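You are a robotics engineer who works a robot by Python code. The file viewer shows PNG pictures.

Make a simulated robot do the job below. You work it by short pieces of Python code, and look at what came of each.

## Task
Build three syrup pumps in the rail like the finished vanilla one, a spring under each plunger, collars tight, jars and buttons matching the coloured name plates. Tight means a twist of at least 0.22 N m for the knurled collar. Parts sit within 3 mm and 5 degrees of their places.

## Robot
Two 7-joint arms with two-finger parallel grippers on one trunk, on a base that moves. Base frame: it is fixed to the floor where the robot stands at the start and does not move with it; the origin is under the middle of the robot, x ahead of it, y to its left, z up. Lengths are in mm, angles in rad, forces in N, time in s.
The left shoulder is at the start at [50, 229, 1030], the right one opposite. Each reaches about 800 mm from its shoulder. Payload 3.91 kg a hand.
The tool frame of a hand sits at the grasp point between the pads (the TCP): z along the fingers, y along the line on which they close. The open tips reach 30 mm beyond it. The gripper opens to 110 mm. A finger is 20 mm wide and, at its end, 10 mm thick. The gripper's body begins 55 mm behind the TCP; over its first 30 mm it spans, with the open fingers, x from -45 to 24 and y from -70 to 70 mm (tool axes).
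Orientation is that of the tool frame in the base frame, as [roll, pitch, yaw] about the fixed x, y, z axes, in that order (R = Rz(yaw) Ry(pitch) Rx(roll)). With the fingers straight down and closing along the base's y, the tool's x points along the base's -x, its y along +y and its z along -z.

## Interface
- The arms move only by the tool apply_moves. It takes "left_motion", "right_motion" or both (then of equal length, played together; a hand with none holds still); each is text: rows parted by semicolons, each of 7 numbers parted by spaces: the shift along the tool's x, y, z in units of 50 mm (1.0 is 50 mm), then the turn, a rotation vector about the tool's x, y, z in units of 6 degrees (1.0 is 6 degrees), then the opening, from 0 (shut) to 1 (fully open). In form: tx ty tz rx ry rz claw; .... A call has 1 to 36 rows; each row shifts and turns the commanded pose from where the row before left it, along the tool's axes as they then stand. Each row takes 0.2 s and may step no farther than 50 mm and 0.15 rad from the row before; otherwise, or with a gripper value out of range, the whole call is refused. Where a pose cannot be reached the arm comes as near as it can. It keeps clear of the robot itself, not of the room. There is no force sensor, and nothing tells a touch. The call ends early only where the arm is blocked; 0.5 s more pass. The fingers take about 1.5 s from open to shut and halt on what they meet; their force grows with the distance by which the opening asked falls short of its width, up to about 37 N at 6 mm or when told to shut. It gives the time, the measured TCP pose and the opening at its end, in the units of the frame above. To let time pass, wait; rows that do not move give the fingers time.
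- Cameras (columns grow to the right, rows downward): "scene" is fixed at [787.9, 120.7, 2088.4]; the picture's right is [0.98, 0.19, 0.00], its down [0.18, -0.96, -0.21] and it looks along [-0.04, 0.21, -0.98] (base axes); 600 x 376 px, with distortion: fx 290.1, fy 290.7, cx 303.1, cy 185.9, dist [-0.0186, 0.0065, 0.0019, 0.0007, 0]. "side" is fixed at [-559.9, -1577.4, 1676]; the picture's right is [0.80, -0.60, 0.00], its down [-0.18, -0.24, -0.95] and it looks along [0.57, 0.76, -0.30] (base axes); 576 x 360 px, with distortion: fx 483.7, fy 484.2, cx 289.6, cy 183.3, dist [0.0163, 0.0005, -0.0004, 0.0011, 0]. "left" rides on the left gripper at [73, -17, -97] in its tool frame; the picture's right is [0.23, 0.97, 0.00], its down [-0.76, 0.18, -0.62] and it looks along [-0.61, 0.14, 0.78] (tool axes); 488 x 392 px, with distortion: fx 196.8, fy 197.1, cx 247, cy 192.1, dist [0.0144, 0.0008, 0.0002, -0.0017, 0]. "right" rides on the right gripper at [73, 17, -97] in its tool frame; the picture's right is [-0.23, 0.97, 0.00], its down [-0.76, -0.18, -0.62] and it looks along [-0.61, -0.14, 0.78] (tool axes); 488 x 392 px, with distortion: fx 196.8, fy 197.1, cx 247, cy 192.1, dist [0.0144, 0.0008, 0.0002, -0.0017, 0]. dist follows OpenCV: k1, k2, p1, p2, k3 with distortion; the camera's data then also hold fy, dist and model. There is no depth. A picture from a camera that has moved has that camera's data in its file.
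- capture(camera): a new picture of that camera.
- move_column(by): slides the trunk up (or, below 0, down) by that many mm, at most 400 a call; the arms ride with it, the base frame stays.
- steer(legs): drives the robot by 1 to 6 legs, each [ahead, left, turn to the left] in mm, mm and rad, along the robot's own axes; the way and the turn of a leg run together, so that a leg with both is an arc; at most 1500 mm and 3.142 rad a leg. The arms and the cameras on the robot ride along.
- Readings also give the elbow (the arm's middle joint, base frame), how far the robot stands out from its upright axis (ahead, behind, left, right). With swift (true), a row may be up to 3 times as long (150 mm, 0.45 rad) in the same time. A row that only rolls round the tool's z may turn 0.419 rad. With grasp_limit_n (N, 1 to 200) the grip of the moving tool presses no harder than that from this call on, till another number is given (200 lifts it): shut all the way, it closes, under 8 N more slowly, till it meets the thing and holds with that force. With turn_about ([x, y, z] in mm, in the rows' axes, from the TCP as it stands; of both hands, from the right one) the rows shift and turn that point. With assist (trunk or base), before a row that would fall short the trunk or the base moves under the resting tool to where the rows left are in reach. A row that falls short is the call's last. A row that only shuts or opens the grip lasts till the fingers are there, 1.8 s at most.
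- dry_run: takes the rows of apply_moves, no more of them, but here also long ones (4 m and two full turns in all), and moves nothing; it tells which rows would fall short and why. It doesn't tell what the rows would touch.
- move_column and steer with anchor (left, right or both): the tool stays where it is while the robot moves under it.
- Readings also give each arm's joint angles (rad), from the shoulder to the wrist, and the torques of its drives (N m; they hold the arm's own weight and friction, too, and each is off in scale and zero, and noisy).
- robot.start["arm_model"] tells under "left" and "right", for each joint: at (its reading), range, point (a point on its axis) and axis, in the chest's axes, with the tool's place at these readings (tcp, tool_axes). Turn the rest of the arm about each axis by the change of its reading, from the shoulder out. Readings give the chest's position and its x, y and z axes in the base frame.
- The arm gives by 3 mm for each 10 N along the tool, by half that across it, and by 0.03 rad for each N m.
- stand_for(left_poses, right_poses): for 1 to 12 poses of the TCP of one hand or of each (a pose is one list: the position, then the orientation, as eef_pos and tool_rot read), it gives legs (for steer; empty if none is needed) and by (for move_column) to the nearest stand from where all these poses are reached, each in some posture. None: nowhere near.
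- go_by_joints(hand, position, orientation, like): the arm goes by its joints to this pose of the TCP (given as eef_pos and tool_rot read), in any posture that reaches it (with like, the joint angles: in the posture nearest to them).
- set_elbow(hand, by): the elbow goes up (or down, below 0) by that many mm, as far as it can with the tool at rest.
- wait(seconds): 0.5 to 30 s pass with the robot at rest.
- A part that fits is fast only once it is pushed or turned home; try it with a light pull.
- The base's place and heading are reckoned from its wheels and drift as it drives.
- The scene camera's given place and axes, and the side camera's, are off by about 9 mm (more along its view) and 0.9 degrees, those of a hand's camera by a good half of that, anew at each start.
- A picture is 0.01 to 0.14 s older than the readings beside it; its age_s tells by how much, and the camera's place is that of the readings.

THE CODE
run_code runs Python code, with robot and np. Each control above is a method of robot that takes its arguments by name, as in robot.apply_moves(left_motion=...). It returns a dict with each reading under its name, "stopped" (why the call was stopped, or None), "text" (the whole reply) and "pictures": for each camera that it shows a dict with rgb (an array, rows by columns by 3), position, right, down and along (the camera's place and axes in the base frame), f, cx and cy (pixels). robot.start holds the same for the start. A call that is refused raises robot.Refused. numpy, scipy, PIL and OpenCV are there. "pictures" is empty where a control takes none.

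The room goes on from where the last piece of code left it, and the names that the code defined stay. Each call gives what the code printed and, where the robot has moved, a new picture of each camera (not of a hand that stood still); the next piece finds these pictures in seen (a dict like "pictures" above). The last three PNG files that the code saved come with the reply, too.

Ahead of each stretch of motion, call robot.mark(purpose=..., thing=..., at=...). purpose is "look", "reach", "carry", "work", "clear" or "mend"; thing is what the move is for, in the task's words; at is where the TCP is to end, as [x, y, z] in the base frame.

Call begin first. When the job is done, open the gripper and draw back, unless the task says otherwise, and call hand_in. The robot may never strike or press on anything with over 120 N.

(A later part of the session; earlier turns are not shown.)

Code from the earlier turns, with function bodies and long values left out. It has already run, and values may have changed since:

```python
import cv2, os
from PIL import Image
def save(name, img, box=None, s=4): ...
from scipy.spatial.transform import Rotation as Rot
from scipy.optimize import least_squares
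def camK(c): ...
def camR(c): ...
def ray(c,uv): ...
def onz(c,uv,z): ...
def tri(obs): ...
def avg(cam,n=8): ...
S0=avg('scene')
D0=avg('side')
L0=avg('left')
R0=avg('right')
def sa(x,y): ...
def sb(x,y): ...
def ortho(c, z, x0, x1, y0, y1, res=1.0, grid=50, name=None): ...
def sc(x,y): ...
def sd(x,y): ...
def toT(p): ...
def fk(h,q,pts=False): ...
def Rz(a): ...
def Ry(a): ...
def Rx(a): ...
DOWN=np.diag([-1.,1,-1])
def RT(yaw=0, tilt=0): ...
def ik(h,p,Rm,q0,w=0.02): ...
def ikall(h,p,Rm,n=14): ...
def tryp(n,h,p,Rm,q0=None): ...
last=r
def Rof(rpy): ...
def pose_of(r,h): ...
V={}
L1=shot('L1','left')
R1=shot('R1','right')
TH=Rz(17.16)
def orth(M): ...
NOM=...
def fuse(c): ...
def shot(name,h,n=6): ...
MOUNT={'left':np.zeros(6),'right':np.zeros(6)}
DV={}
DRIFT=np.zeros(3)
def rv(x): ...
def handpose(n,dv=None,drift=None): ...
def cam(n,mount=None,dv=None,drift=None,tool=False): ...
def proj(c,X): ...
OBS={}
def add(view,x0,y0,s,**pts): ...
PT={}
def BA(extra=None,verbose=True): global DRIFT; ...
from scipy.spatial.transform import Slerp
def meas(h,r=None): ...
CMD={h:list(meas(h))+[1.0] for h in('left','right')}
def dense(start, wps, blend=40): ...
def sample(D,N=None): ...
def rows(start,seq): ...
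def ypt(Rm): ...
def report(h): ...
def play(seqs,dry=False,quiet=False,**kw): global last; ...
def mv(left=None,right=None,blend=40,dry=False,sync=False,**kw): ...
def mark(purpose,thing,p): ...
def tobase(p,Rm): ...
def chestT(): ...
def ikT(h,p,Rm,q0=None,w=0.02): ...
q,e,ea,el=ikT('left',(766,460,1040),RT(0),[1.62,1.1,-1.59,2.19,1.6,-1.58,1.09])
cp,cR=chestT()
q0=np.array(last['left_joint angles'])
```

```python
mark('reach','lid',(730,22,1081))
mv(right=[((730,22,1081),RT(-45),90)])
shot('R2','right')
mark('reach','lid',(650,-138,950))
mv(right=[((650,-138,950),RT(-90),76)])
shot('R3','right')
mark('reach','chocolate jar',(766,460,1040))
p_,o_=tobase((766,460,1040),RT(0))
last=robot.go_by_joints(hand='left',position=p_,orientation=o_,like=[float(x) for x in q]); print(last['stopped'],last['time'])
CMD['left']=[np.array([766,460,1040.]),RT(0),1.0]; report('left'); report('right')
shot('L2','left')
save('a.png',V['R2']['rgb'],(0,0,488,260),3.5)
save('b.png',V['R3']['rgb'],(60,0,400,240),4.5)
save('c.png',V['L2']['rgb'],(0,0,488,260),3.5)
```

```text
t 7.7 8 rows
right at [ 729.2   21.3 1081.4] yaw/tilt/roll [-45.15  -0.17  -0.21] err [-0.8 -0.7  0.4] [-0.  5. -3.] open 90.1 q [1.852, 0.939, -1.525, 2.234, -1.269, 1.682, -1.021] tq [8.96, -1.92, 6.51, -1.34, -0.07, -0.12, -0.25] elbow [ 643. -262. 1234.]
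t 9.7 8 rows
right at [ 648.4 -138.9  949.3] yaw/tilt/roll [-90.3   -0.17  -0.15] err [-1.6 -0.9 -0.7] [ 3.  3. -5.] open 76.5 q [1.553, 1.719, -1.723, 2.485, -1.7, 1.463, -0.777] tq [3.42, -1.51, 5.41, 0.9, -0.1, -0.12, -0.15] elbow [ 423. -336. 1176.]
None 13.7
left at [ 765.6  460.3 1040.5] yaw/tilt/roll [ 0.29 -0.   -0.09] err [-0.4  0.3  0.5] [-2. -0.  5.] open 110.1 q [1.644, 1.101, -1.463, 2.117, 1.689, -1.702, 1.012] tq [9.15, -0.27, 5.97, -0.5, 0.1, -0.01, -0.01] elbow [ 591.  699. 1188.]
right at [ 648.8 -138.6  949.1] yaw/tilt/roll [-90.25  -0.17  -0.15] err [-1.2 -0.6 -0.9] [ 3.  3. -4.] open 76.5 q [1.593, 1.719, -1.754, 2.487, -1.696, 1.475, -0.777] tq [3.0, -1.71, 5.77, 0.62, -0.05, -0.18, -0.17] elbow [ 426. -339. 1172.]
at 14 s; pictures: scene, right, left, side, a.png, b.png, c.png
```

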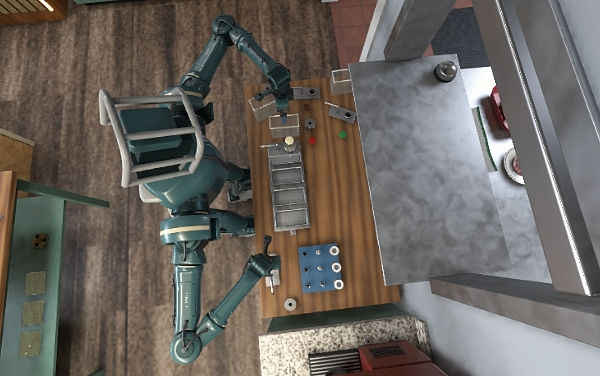

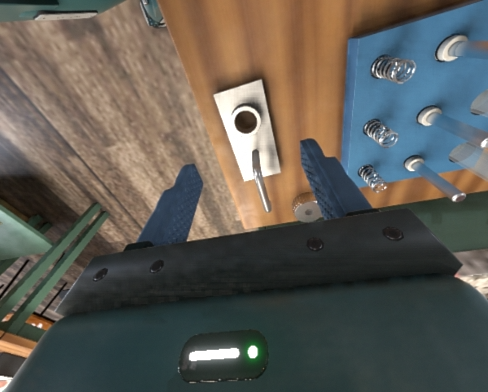

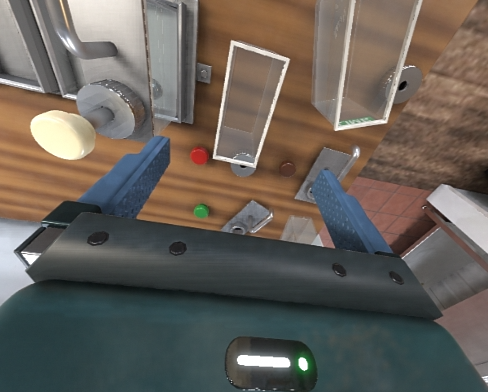

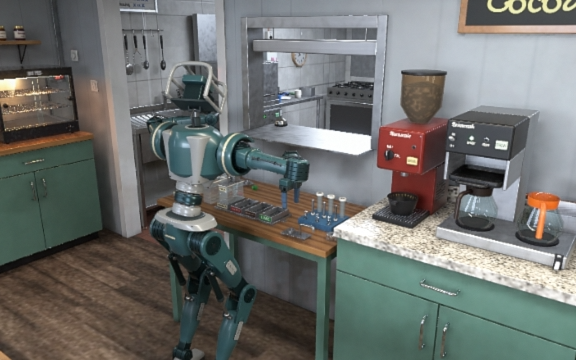

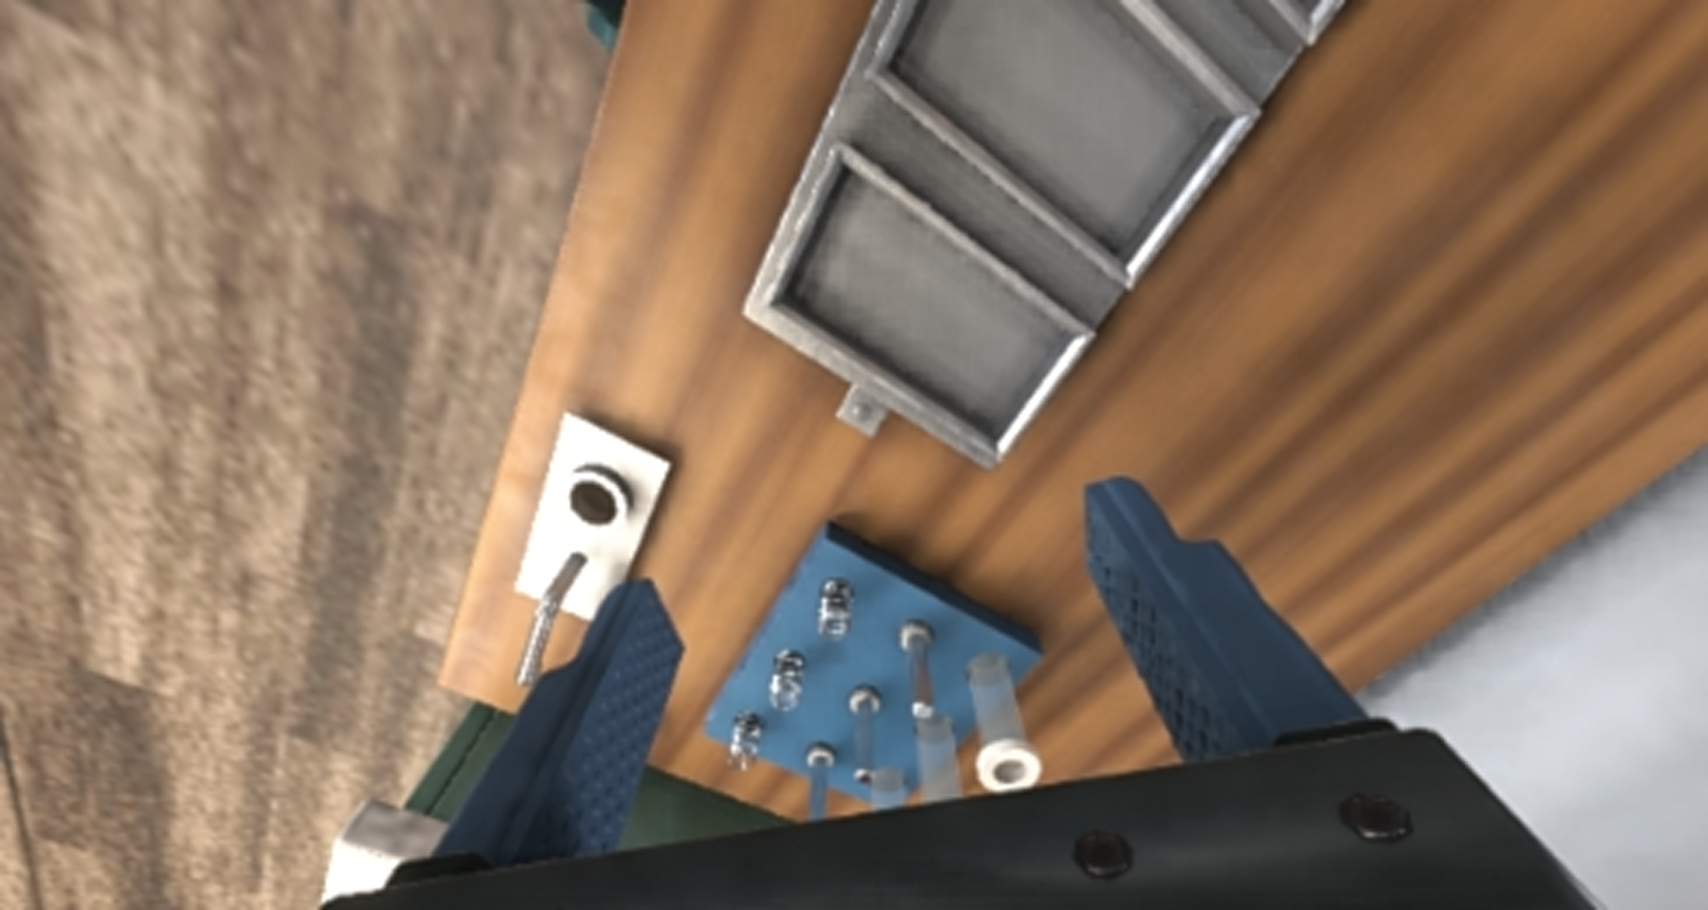

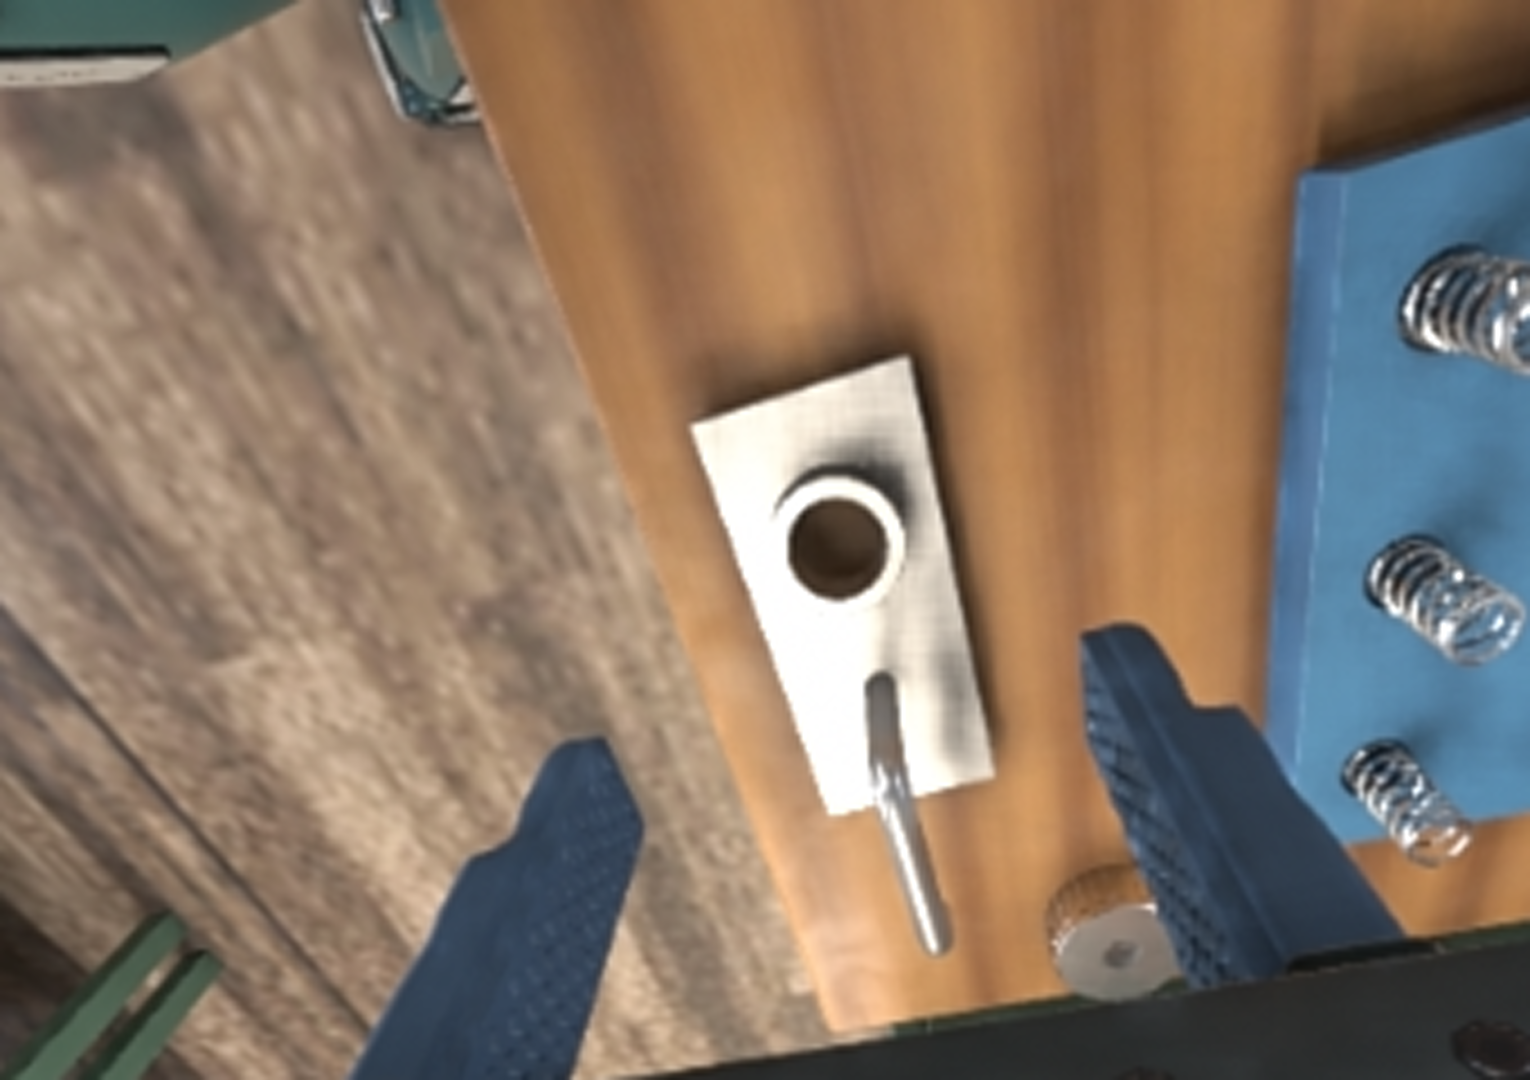

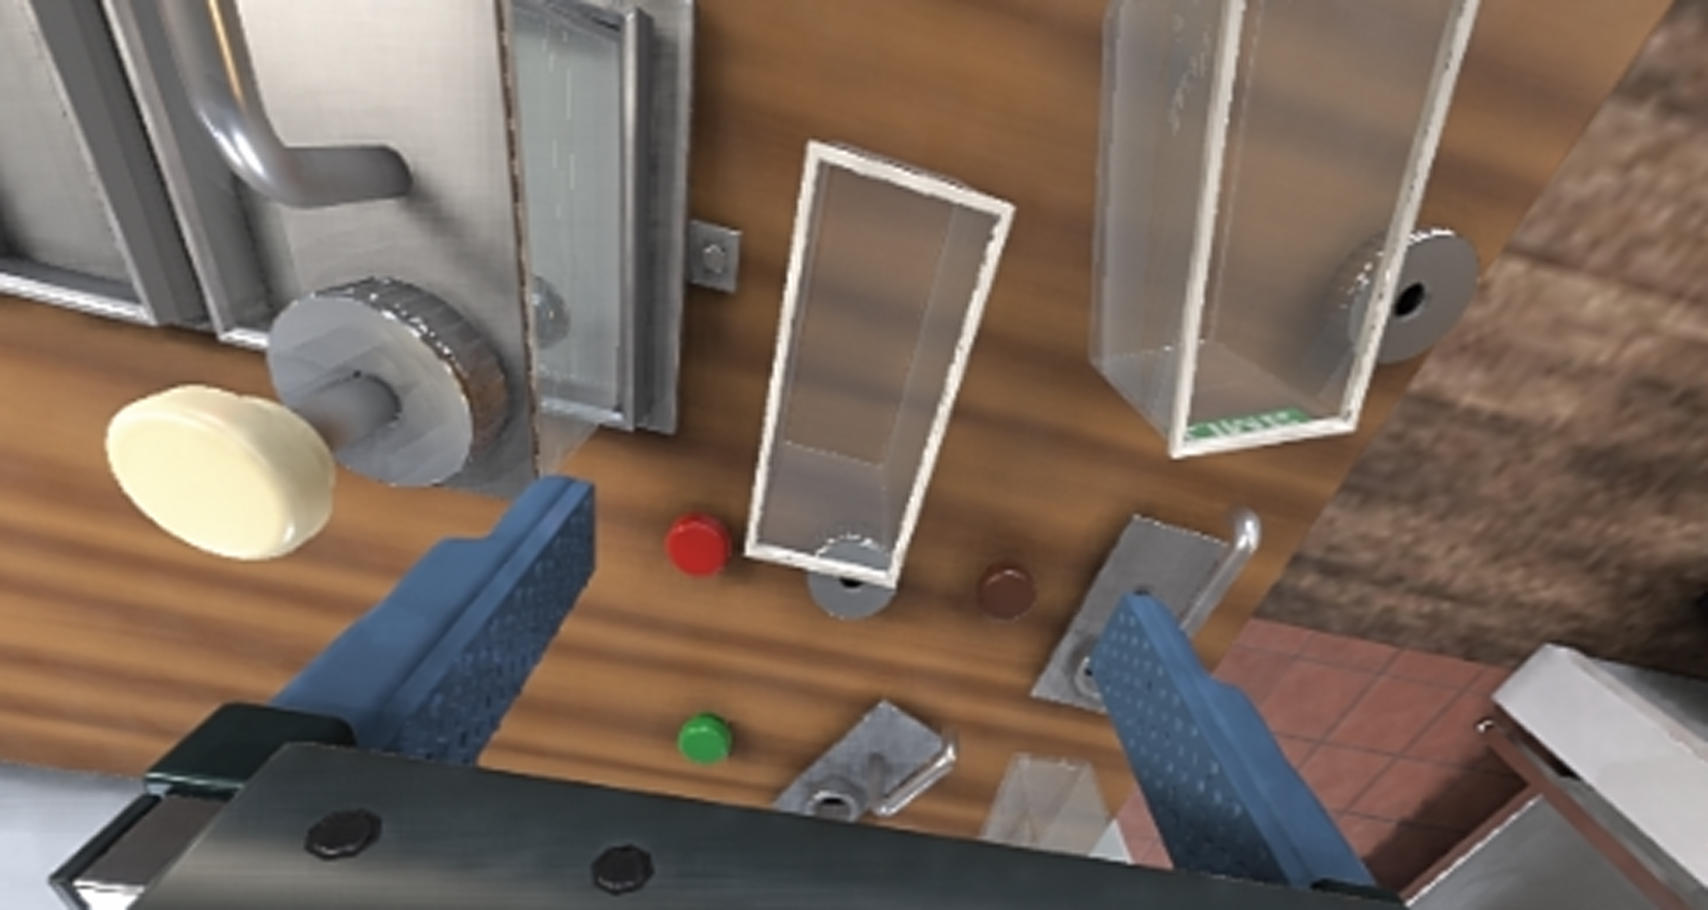

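```python
add('R2',0,0,3.5,rBR=(567,411),rBL=(671,461),rFR=(515,591),nR=(595,501),tFR=(438,684),rlFR=(743,315),boltR=(861,412),w1BR=(995,469),w1BL=(1097,333),w2BR=(1130,290),w2BL=(1261,112),rkFL=(826,535),rkBL=(1042,657),rkFR=(705,735),cy1=(1009,767),pl1=(922,709),pl2=(864,776),w3BR=(1309,45))
add('R3',60,0,4.5,rBR=(691,428),rBL=(909,355),rFR=(832,817),rFL=(995,776),nR=(838,548),tFR=(833,1032),colR=(1118,953),rkFL=(1342,172))
add('L2',0,0,3.5,chFR=(809,140),chFL=(1016,207),chBL=(894,589),chBR=(744,556),liBR=(1172,459),liBL=(1356,431),red=(698,546),green=(704,740),brown=(1007,593),colL=(1410,299),boltL=(713,257),aBR=(1031,694),aFR=(1135,515),bFR=(884,700),nB=(832,803),van=(203,482),rlBL=(673,435),w3BR=(220,342),w2BL=(160,325))
add('L1',0,0,4,rlBL=(826,411),w1BL=(240,262),w2BR=(289,273),w2BL=(441,311),w3BR=(484,326))
add('R1',0,0,6,w1BL=(1230,593),w2BR=(1286,578),w2BL=(1473,532))
add('R1',238,0,6,w3BR=(113,517),w2BL=(40,532))
del OBS[('L2','w2BL')]
PT.clear(); BA()
```

```text
mount {'left': array([0.97, 0.04, 1.27, 0.27, 6.46, 4.53]), 'right': array([ 0.82,  0.79, -0.74,  1.8 , -0.95,  1.65])} sd [1.65 1.68 2.26 2.64 2.52 3.7  1.26 1.44 2.23 2.42 2.59 3.5 ] drift [-3.05 -0.43  5.61]
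res R1 w2BL [ 1.17 -0.04]
aBL [954.5 674.9 789.8] [2.8 3.  4. ]
aBR [951.4 616.9 787.1] [2.6 2.4 3.5]
aFR [819.1 624.1 786.8] [2.3 2.3 3.7]
bBR [1098.5  465.3  784.4] [3.3 2.4 4.5]
bFR [978.9 523.7 786.3] [2.5 2.1 3.4]
boltL [750.1 388.7 783.7] [ 3.4  3.  19.9]
boltR [754.  -25.8 779.5] [1.3 1.7 4.5]
brown [876.8 571.  795.5] [2.2 2.  3.4]
ceBR [1146.2  640.1  891.6] [3.9 3.4 3.7]
ceFL [1007.3  688.7  892.4] [3.5 3.2 4.6]
ceFR [1010.6  628.7  890.4] [2.7 2.7 3.3]
chBL [830.5 487.8 897.3] [1.8 1.6 2.8]
chBR [829.6 427.1 895.3] [1.6 1.4 2.7]
chFL [699.3 490.5 894.3] [1.7 1.6 5.2]
chFR [697.9 429.7 895.2] [1.5 1.3 4.4]
colL [695.7 687.7 798.9] [2.3 3.1 5. ]
colM [885.8 480.6 800.2] [2.1 1.9 3.6]
colR [ 713.4 -324.6  798.4] [1.8 2.8 3.3]
cy1 [ 914.4 -122.1  898.3] [2. 2. 3.]
cy2 [ 914.6 -188.2  898.6] [2.  2.2 3.1]
cy3 [ 916.  -253.2  898.2] [2.2 2.4 3.1]
green [1035.8  410.6  793.1] [2.7 1.9 3.5]
liBL [733.4 627.1 896.9] [2.1 2.4 3.7]
liBR [755.6 569.  899.4] [2.  2.1 4. ]
liFL [610.7 581.5 885.6] [2.3 3.1 8.4]
liFR [634.8 522.6 893.4] [1.9 1.9 6.3]
nA [912.8 645.6 803.8] [2.6 2.7 3.8]
nB [1073.3  507.9  799.4] [2.8 2.3 3.5]
nR [ 644.3 -147.3  799. ] [1.2 1.6 3.1]
pl1 [ 853.3 -121.4  883.5] [1.8 1.9 3. ]
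pl2 [ 852.9 -183.6  886.6] [1.9 2.2 3.2]
rBL [ 672.8 -107.9  787.2] [1.2 1.4 3.3]
rBR [ 611.9 -111.7  783.9] [1.2 1.4 3.9]
rFL [ 678.1 -241.1  786.3] [1.5 3.6 4.9]
rFR [ 617.5 -247.   783. ] [1.9 5.3 6.9]
red [887.4 395.1 794.5] [1.8 1.5 3.1]
rkBL [941.7 -95.3 801.2] [3.3 3.2 5.5]
rkFL [769.9 -93.8 802.5] [1.4 1.3 2.8]
rkFR [ 772.4 -284.4  802.9] [1.9 2.8 3.6]
rlBL [824.8 380.8 805.5] [3.7 2.1 9.7]
rlFR [675.3 -14.1 787. ] [1.1 1.5 4.5]
tFL [585.7 711.8 804.7] [ 4.4 10.9 20.5]
tFR [ 587.1 -371.2  773.7] [1.9 2.7 3.2]
van [778.6 325.7 999.6] [1.3 1.2 2.4]
w1BL [825.6  75.8 815.1] [1.5 1.3 3.2]
w1BR [829.3  -5.4 805.7] [1.7 1.7 3.7]
w2BL [824.8 171.1 813.5] [1.4 1.1 3. ]
w2BR [825.6  97.5 813.8] [1.5 1.2 3.2]
w3BR [825.2 194.2 814. ] [1.4 1.1 2.7]
at 14 s; pictures: none, as the robot has not moved
```

```python
def show(name,c,box,s,curves=(),pts=(),gain=1.0,ret=False):
    x0,y0,x1,y1=box
    im=c['rgb'][y0:y1,x0:x1].astype(np.float32)
    if gain!=1: im=255*(im/255)**(1/gain)
    im=np.clip(cv2.resize(im,None,fx=s,fy=s,interpolation=cv2.INTER_CUBIC),0,255).astype(np.uint8).copy()
    cols=[(255,0,0),(0,255,0),(0,255,255),(255,0,255),(255,255,0)]
    for i,C in enumerate(curves):
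        uv=(proj(c,np.array(C,float))-[x0,y0]+.5)*s-.5
        for a in uv:
            if np.all(np.abs(a)<1e4): cv2.circle(im,(int(round(a[0]*16)),int(round(a[1]*16))),16,cols[i%5],-1,cv2.LINE_AA,4)
    for X in pts:
        a=(proj(c,np.array(X,float))-[x0,y0]+.5)*s-.5; cv2.drawMarker(im,(int(round(a[0])),int(round(a[1]))),(255,0,0),cv2.MARKER_CROSS,12,1)
    if ret: return im
    Image.fromarray(im).save(name)
def seg(a,b,step=2.):
    a=np.array(a,float);b=np.array(b,float);n=max(2,int(np.linalg.norm(b-a)/step)+1); return a+(b-a)*np.linspace(0,1,n)[:,None]
def poly(P,step=2.,closed=True):
    P=list(P); return np.vstack([seg(a,b,step) for a,b in zip(P,P[1:]+(P[:1] if closed else []))])
def rect(c,L,W,yaw=0,step=2.):
    Q=Rz(yaw); return poly([np.array(c)+Q@np.array([a*L/2,b*W/2,0]) for a,b in((-1,-1),(-1,1),(1,1),(1,-1))],step)
def circ(c,r,n=48,Rm=np.eye(3)):
    t=np.linspace(0,2*np.pi,n,endpoint=False); return np.array(c,float)+np.c_[r*np.cos(t),r*np.sin(t),0*t]@Rm.T
def fingers(o): return [poly([(10,s*o/2,-40),(10,s*o/2,30),(-10,s*o/2,30),(-10,s*o/2,-40)],2,False) for s in(-1,1)]
def stack(name,ims,ax=1):
    if ax==1:
        H=max(i.shape[0] for i in ims); ims=[np.pad(i,((0,H-i.shape[0]),(0,4),(0,0))) for i in ims]
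    else:
        H=max(i.shape[1] for i in ims); ims=[np.pad(i,((0,4),(0,H-i.shape[1]),(0,0))) for i in ims]
    Image.fromarray(np.concatenate(ims,ax)).save(name)
c=cam('L2',tool=True); stack('a.png',[show(0,c,(110,125,190,225),9,fingers(110),gain=1.4,ret=1),show(0,c,(300,160,380,260),9,fingers(110),gain=1.4,ret=1)])
c=cam('R1',tool=True); stack('b.png',[show(0,c,(120,155,200,255),9,fingers(110),gain=1.4,ret=1),show(0,c,(310,125,390,225),9,fingers(110),gain=1.4,ret=1)])
```

```text
at 14 s; pictures: a.png, b.png
```

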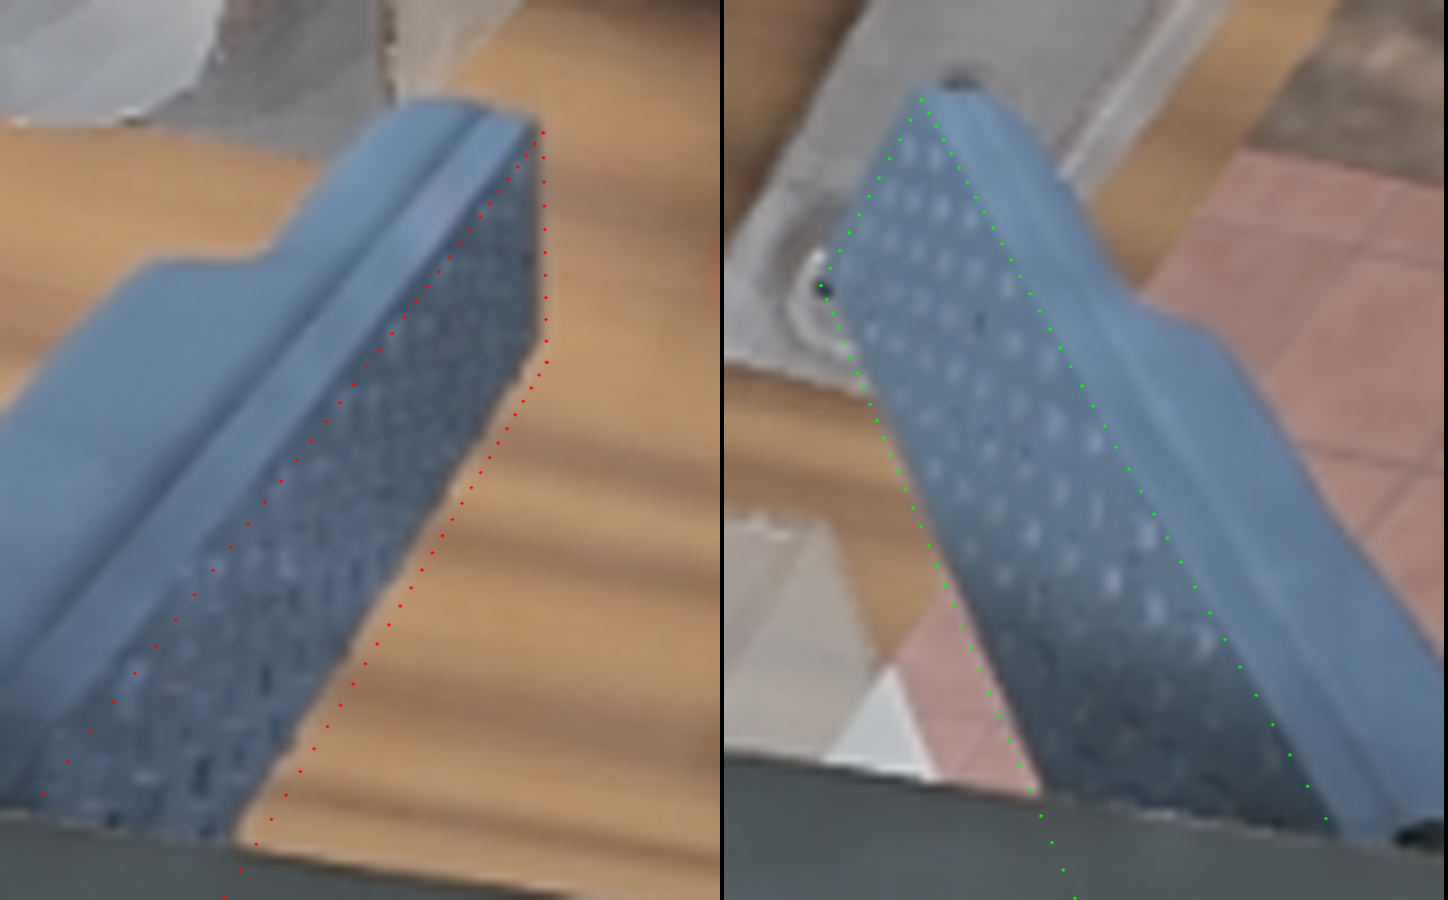

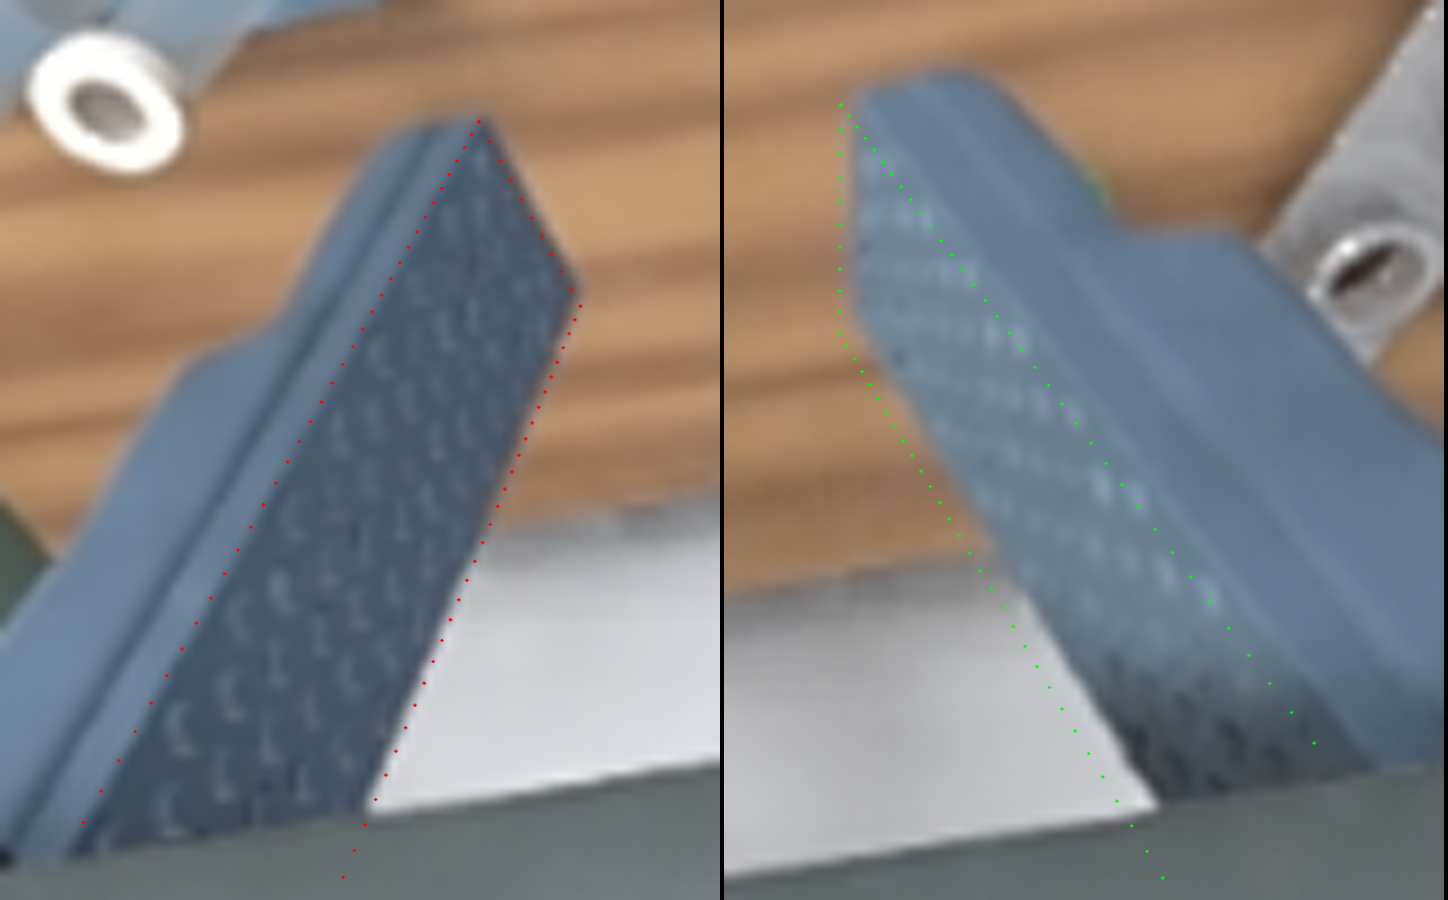

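```python
show('a.png',cam('R2'),(205,0,390,140),8,gain=1.1)
show('b.png',cam('L2'),(0,0,220,170),7,gain=1.1)
stack('c.png',[show(0,cam('R0'),(385,135,488,215),12,gain=1.2,ret=1),show(0,cam('R3'),(360,20,488,210),6,gain=1.1,ret=1)])
```

```text
at 14 s; pictures: a.png, b.png
```

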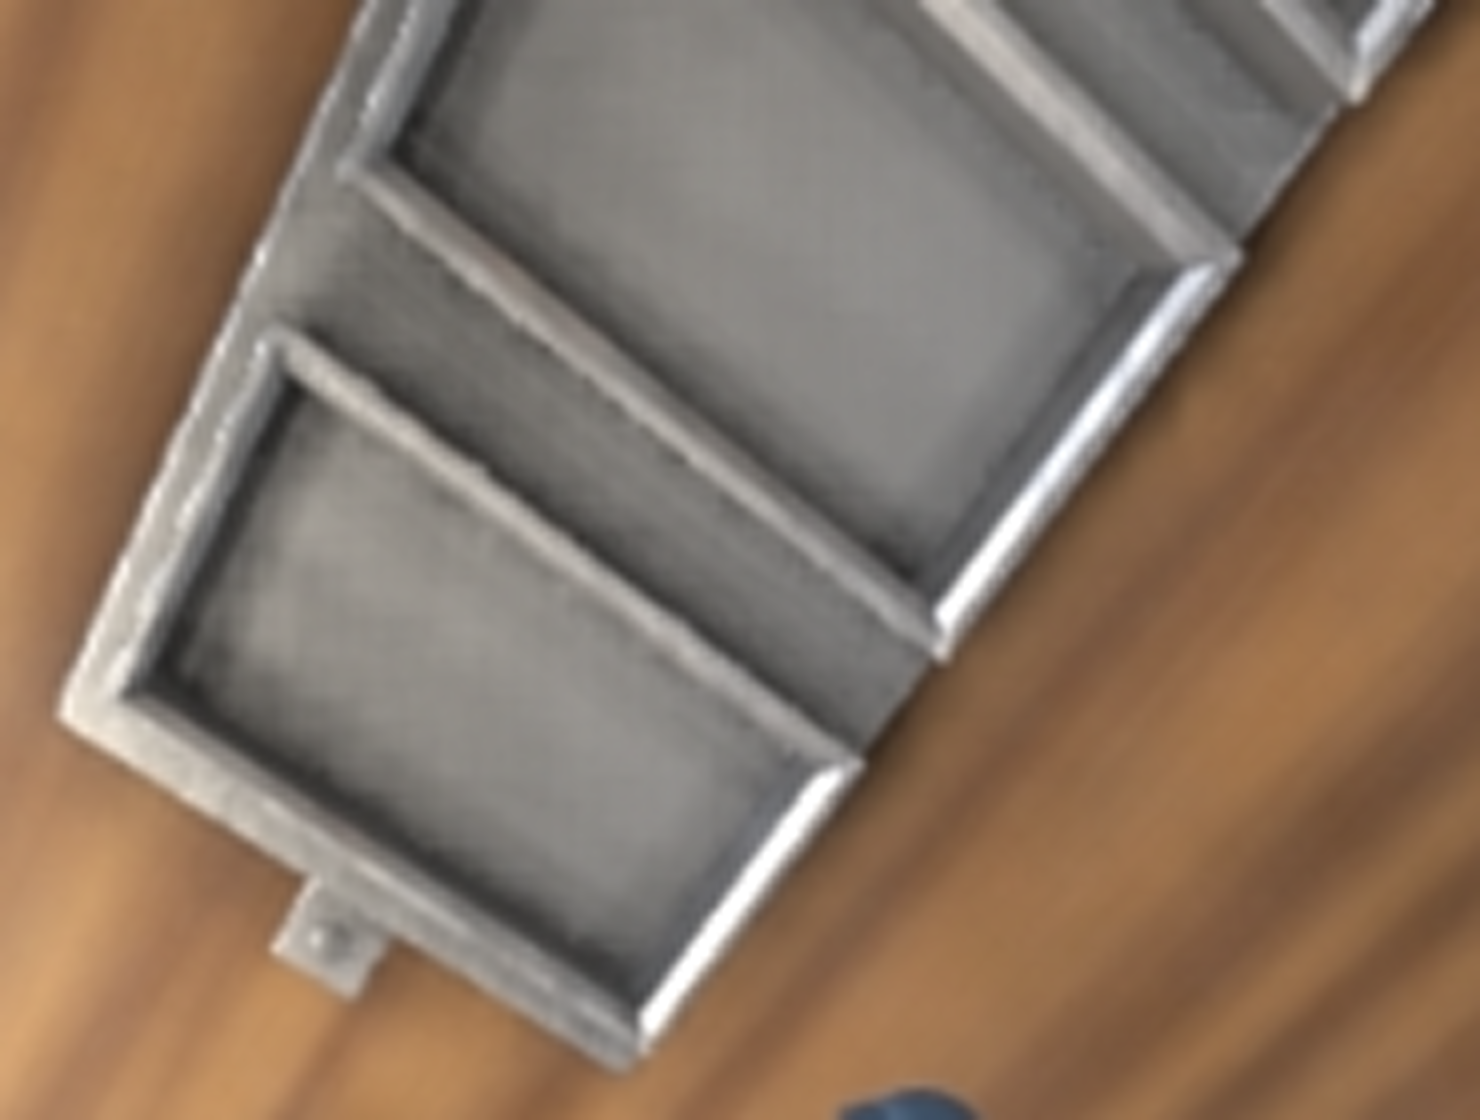

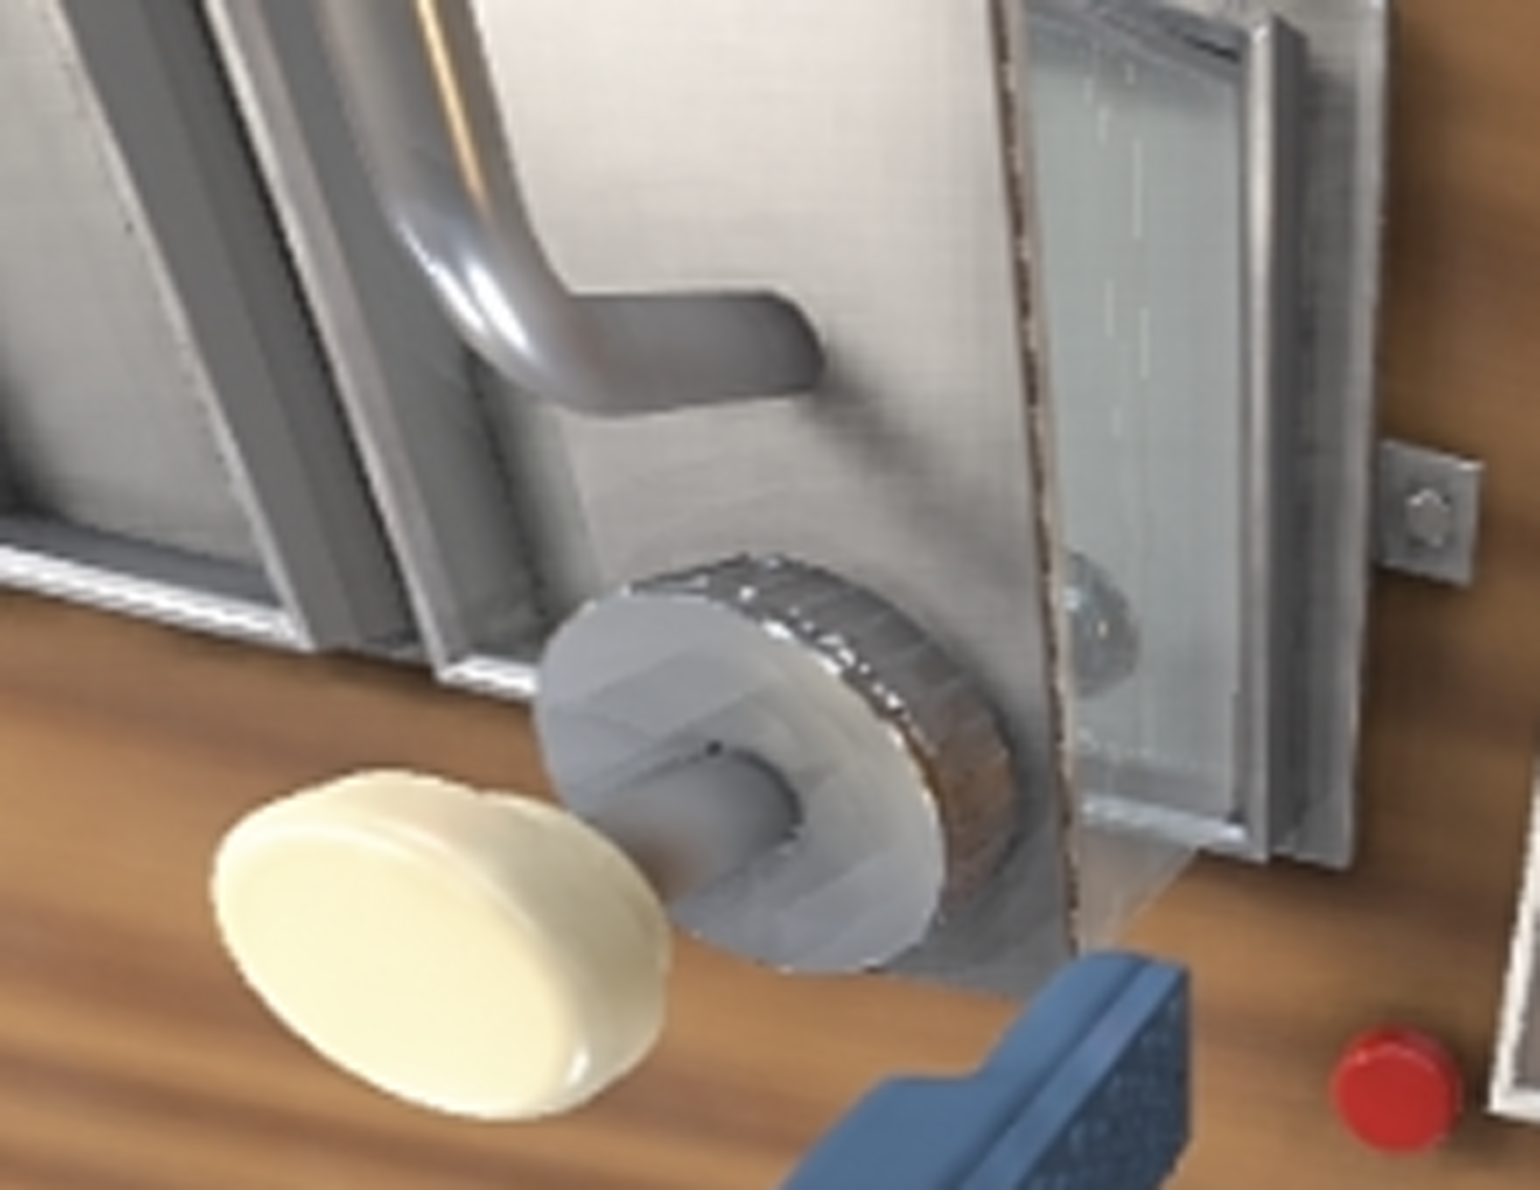

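```python
from scipy.ndimage import map_coordinates, gaussian_filter
M={}; PRI={}
def par(prior=None,**kw):
    for k,v in kw.items():
        M[k]=float(v); PRI[k]=(float(v),prior if prior else 10.)
par(0.3,fw=10,ftip=30,fgap=0)
par(JL=132,JW=61,JZ=896,LL=132,LW=61,LZ=786,NO=27,NZ=801,NRi=13,NRo=18,CR=25,CZ=799,Ch=6,BR=16,BZ=795,YR=18,Yi=9,YZ=898,KZ=803)
par(ch_u=764.3,ch_v=458.8,ch_a=-1,li_u=683.6,li_v=575,li_a=21,ce_u=1076,ce_v=664,ce_a=4)
par(lR_u=645,lR_v=-177,lR_a=92.5,lA_u=885,lA_v=649,lA_a=-3,lB_u=1050,lB_v=521,lB_a=-26)
for k in('colM','colL','colR','red','green','brown','cy1','cy2','cy3'): par(**{k+'_u':PT[k][0],k+'_v':PT[k][1]})
par(W_u=752,W_v=38,W_a=0,WP=96,WL=146,WW=75,WZ=814,VZ=909,VCZ=940,VBZ=1000)
FE={}  # name -> (fun(M)->points, frame)
def line(a,b,n=14,t0=.08,t1=.92): t=np.linspace(t0,t1,n)[:,None]; return np.array(a)*(1-t)+np.array(b)*t
def rz(a): a=np.radians(a);c,s=np.cos(a),np.sin(a); return np.array([[c,-s,0],[s,c,0],[0,0,1.]])
SG={'F':((-1,-1),(-1,1)),'L':((-1,1),(1,1)),'B':((1,1),(1,-1)),'R':((1,-1),(-1,-1))}
def side(c,a,L,W,s):
    Q=rz(a); A,B=[np.array(c)+Q@np.array([i*L/2,j*W/2,0]) for i,j in SG[s]]; return line(A,B,10 if s in'FB' else 16)
def C(c,r,n=28): return circ(c,r,n)[::-1]
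for j in('ch','li','ce'):
    for s in'FLBR': FE[j+s]=lambda m,j=j,s=s: side((m[j+'_u'],m[j+'_v'],m['JZ']),m[j+'_a'],m['JL'],m['JW'],s)
def lidpt(m,j,x,z): return np.array([m[j+'_u'],m[j+'_v'],z])+rz(m[j+'_a'])@[x,0,0]
for j in('lR','lA','lB'):
    for s in'FLBR': FE[j+s]=lambda m,j=j,s=s: side((m[j+'_u'],m[j+'_v'],m['LZ']),m[j+'_a'],m['LL'],m['LW'],s)
    FE[j+'hole']=lambda m,j=j: C(lidpt(m,j,m['NO'],m['NZ']),m['NRi'])
    FE[j+'neck']=lambda m,j=j: C(lidpt(m,j,m['NO'],m['NZ']),m['NRo'])
for j in('colM','colL','colR'):
    FE[j]=lambda m,j=j: C((m[j+'_u'],m[j+'_v'],m['CZ']),m['CR'])
    FE[j+'hole']=lambda m,j=j: C((m[j+'_u'],m[j+'_v'],m['CZ']),m['Ch'],12)
for j in('red','green','brown'): FE[j]=lambda m,j=j: C((m[j+'_u'],m[j+'_v'],m['BZ']),m['BR'])
for j in('cy1','cy2','cy3'):
    FE[j]=lambda m,j=j: C((m[j+'_u'],m[j+'_v'],m['YZ']),m['YR'])
    FE[j+'hole']=lambda m,j=j: C((m[j+'_u'],m[j+'_v'],m['YZ']),m['Yi'],16)
def well(m,i,z=0,x=0): return np.array([m['W_u'],m['W_v'],z])+rz(m['W_a'])@[x,(i-1)*m['WP'],0]
for i in(1,2,3,4):
    for s in'FLBR': FE['w%d%s'%(i,s)]=lambda m,i=i,s=s: side(well(m,i,m['WZ']),m['W_a'],m['WL'],m['WW'],s)
for s in'FLBR': FE['vl'+s]=lambda m,s=s: side(well(m,4,m['VZ']),m['W_a'],m['LL'],m['LW'],s)
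FE['vcol']=lambda m: C(well(m,4,m['VCZ'],m['NO']),m['CR'])
FE['vbtn']=lambda m: C(well(m,4,m['VBZ'],m['NO']),m['BR'])
def allc(names): return [FE[n](M) for n in names]
world=[k for k in FE]
show('a.png',cam('L2'),(0,0,440,240),4,[np.vstack(allc(world))])
show('b.png',cam('R2'),(120,0,390,240),5,[np.vstack(allc(world))])
show('c.png',cam('L1'),(0,0,400,245),4,[np.vstack(allc(world))])
```

```text
at 14 s; pictures: a.png, b.png, c.png
```

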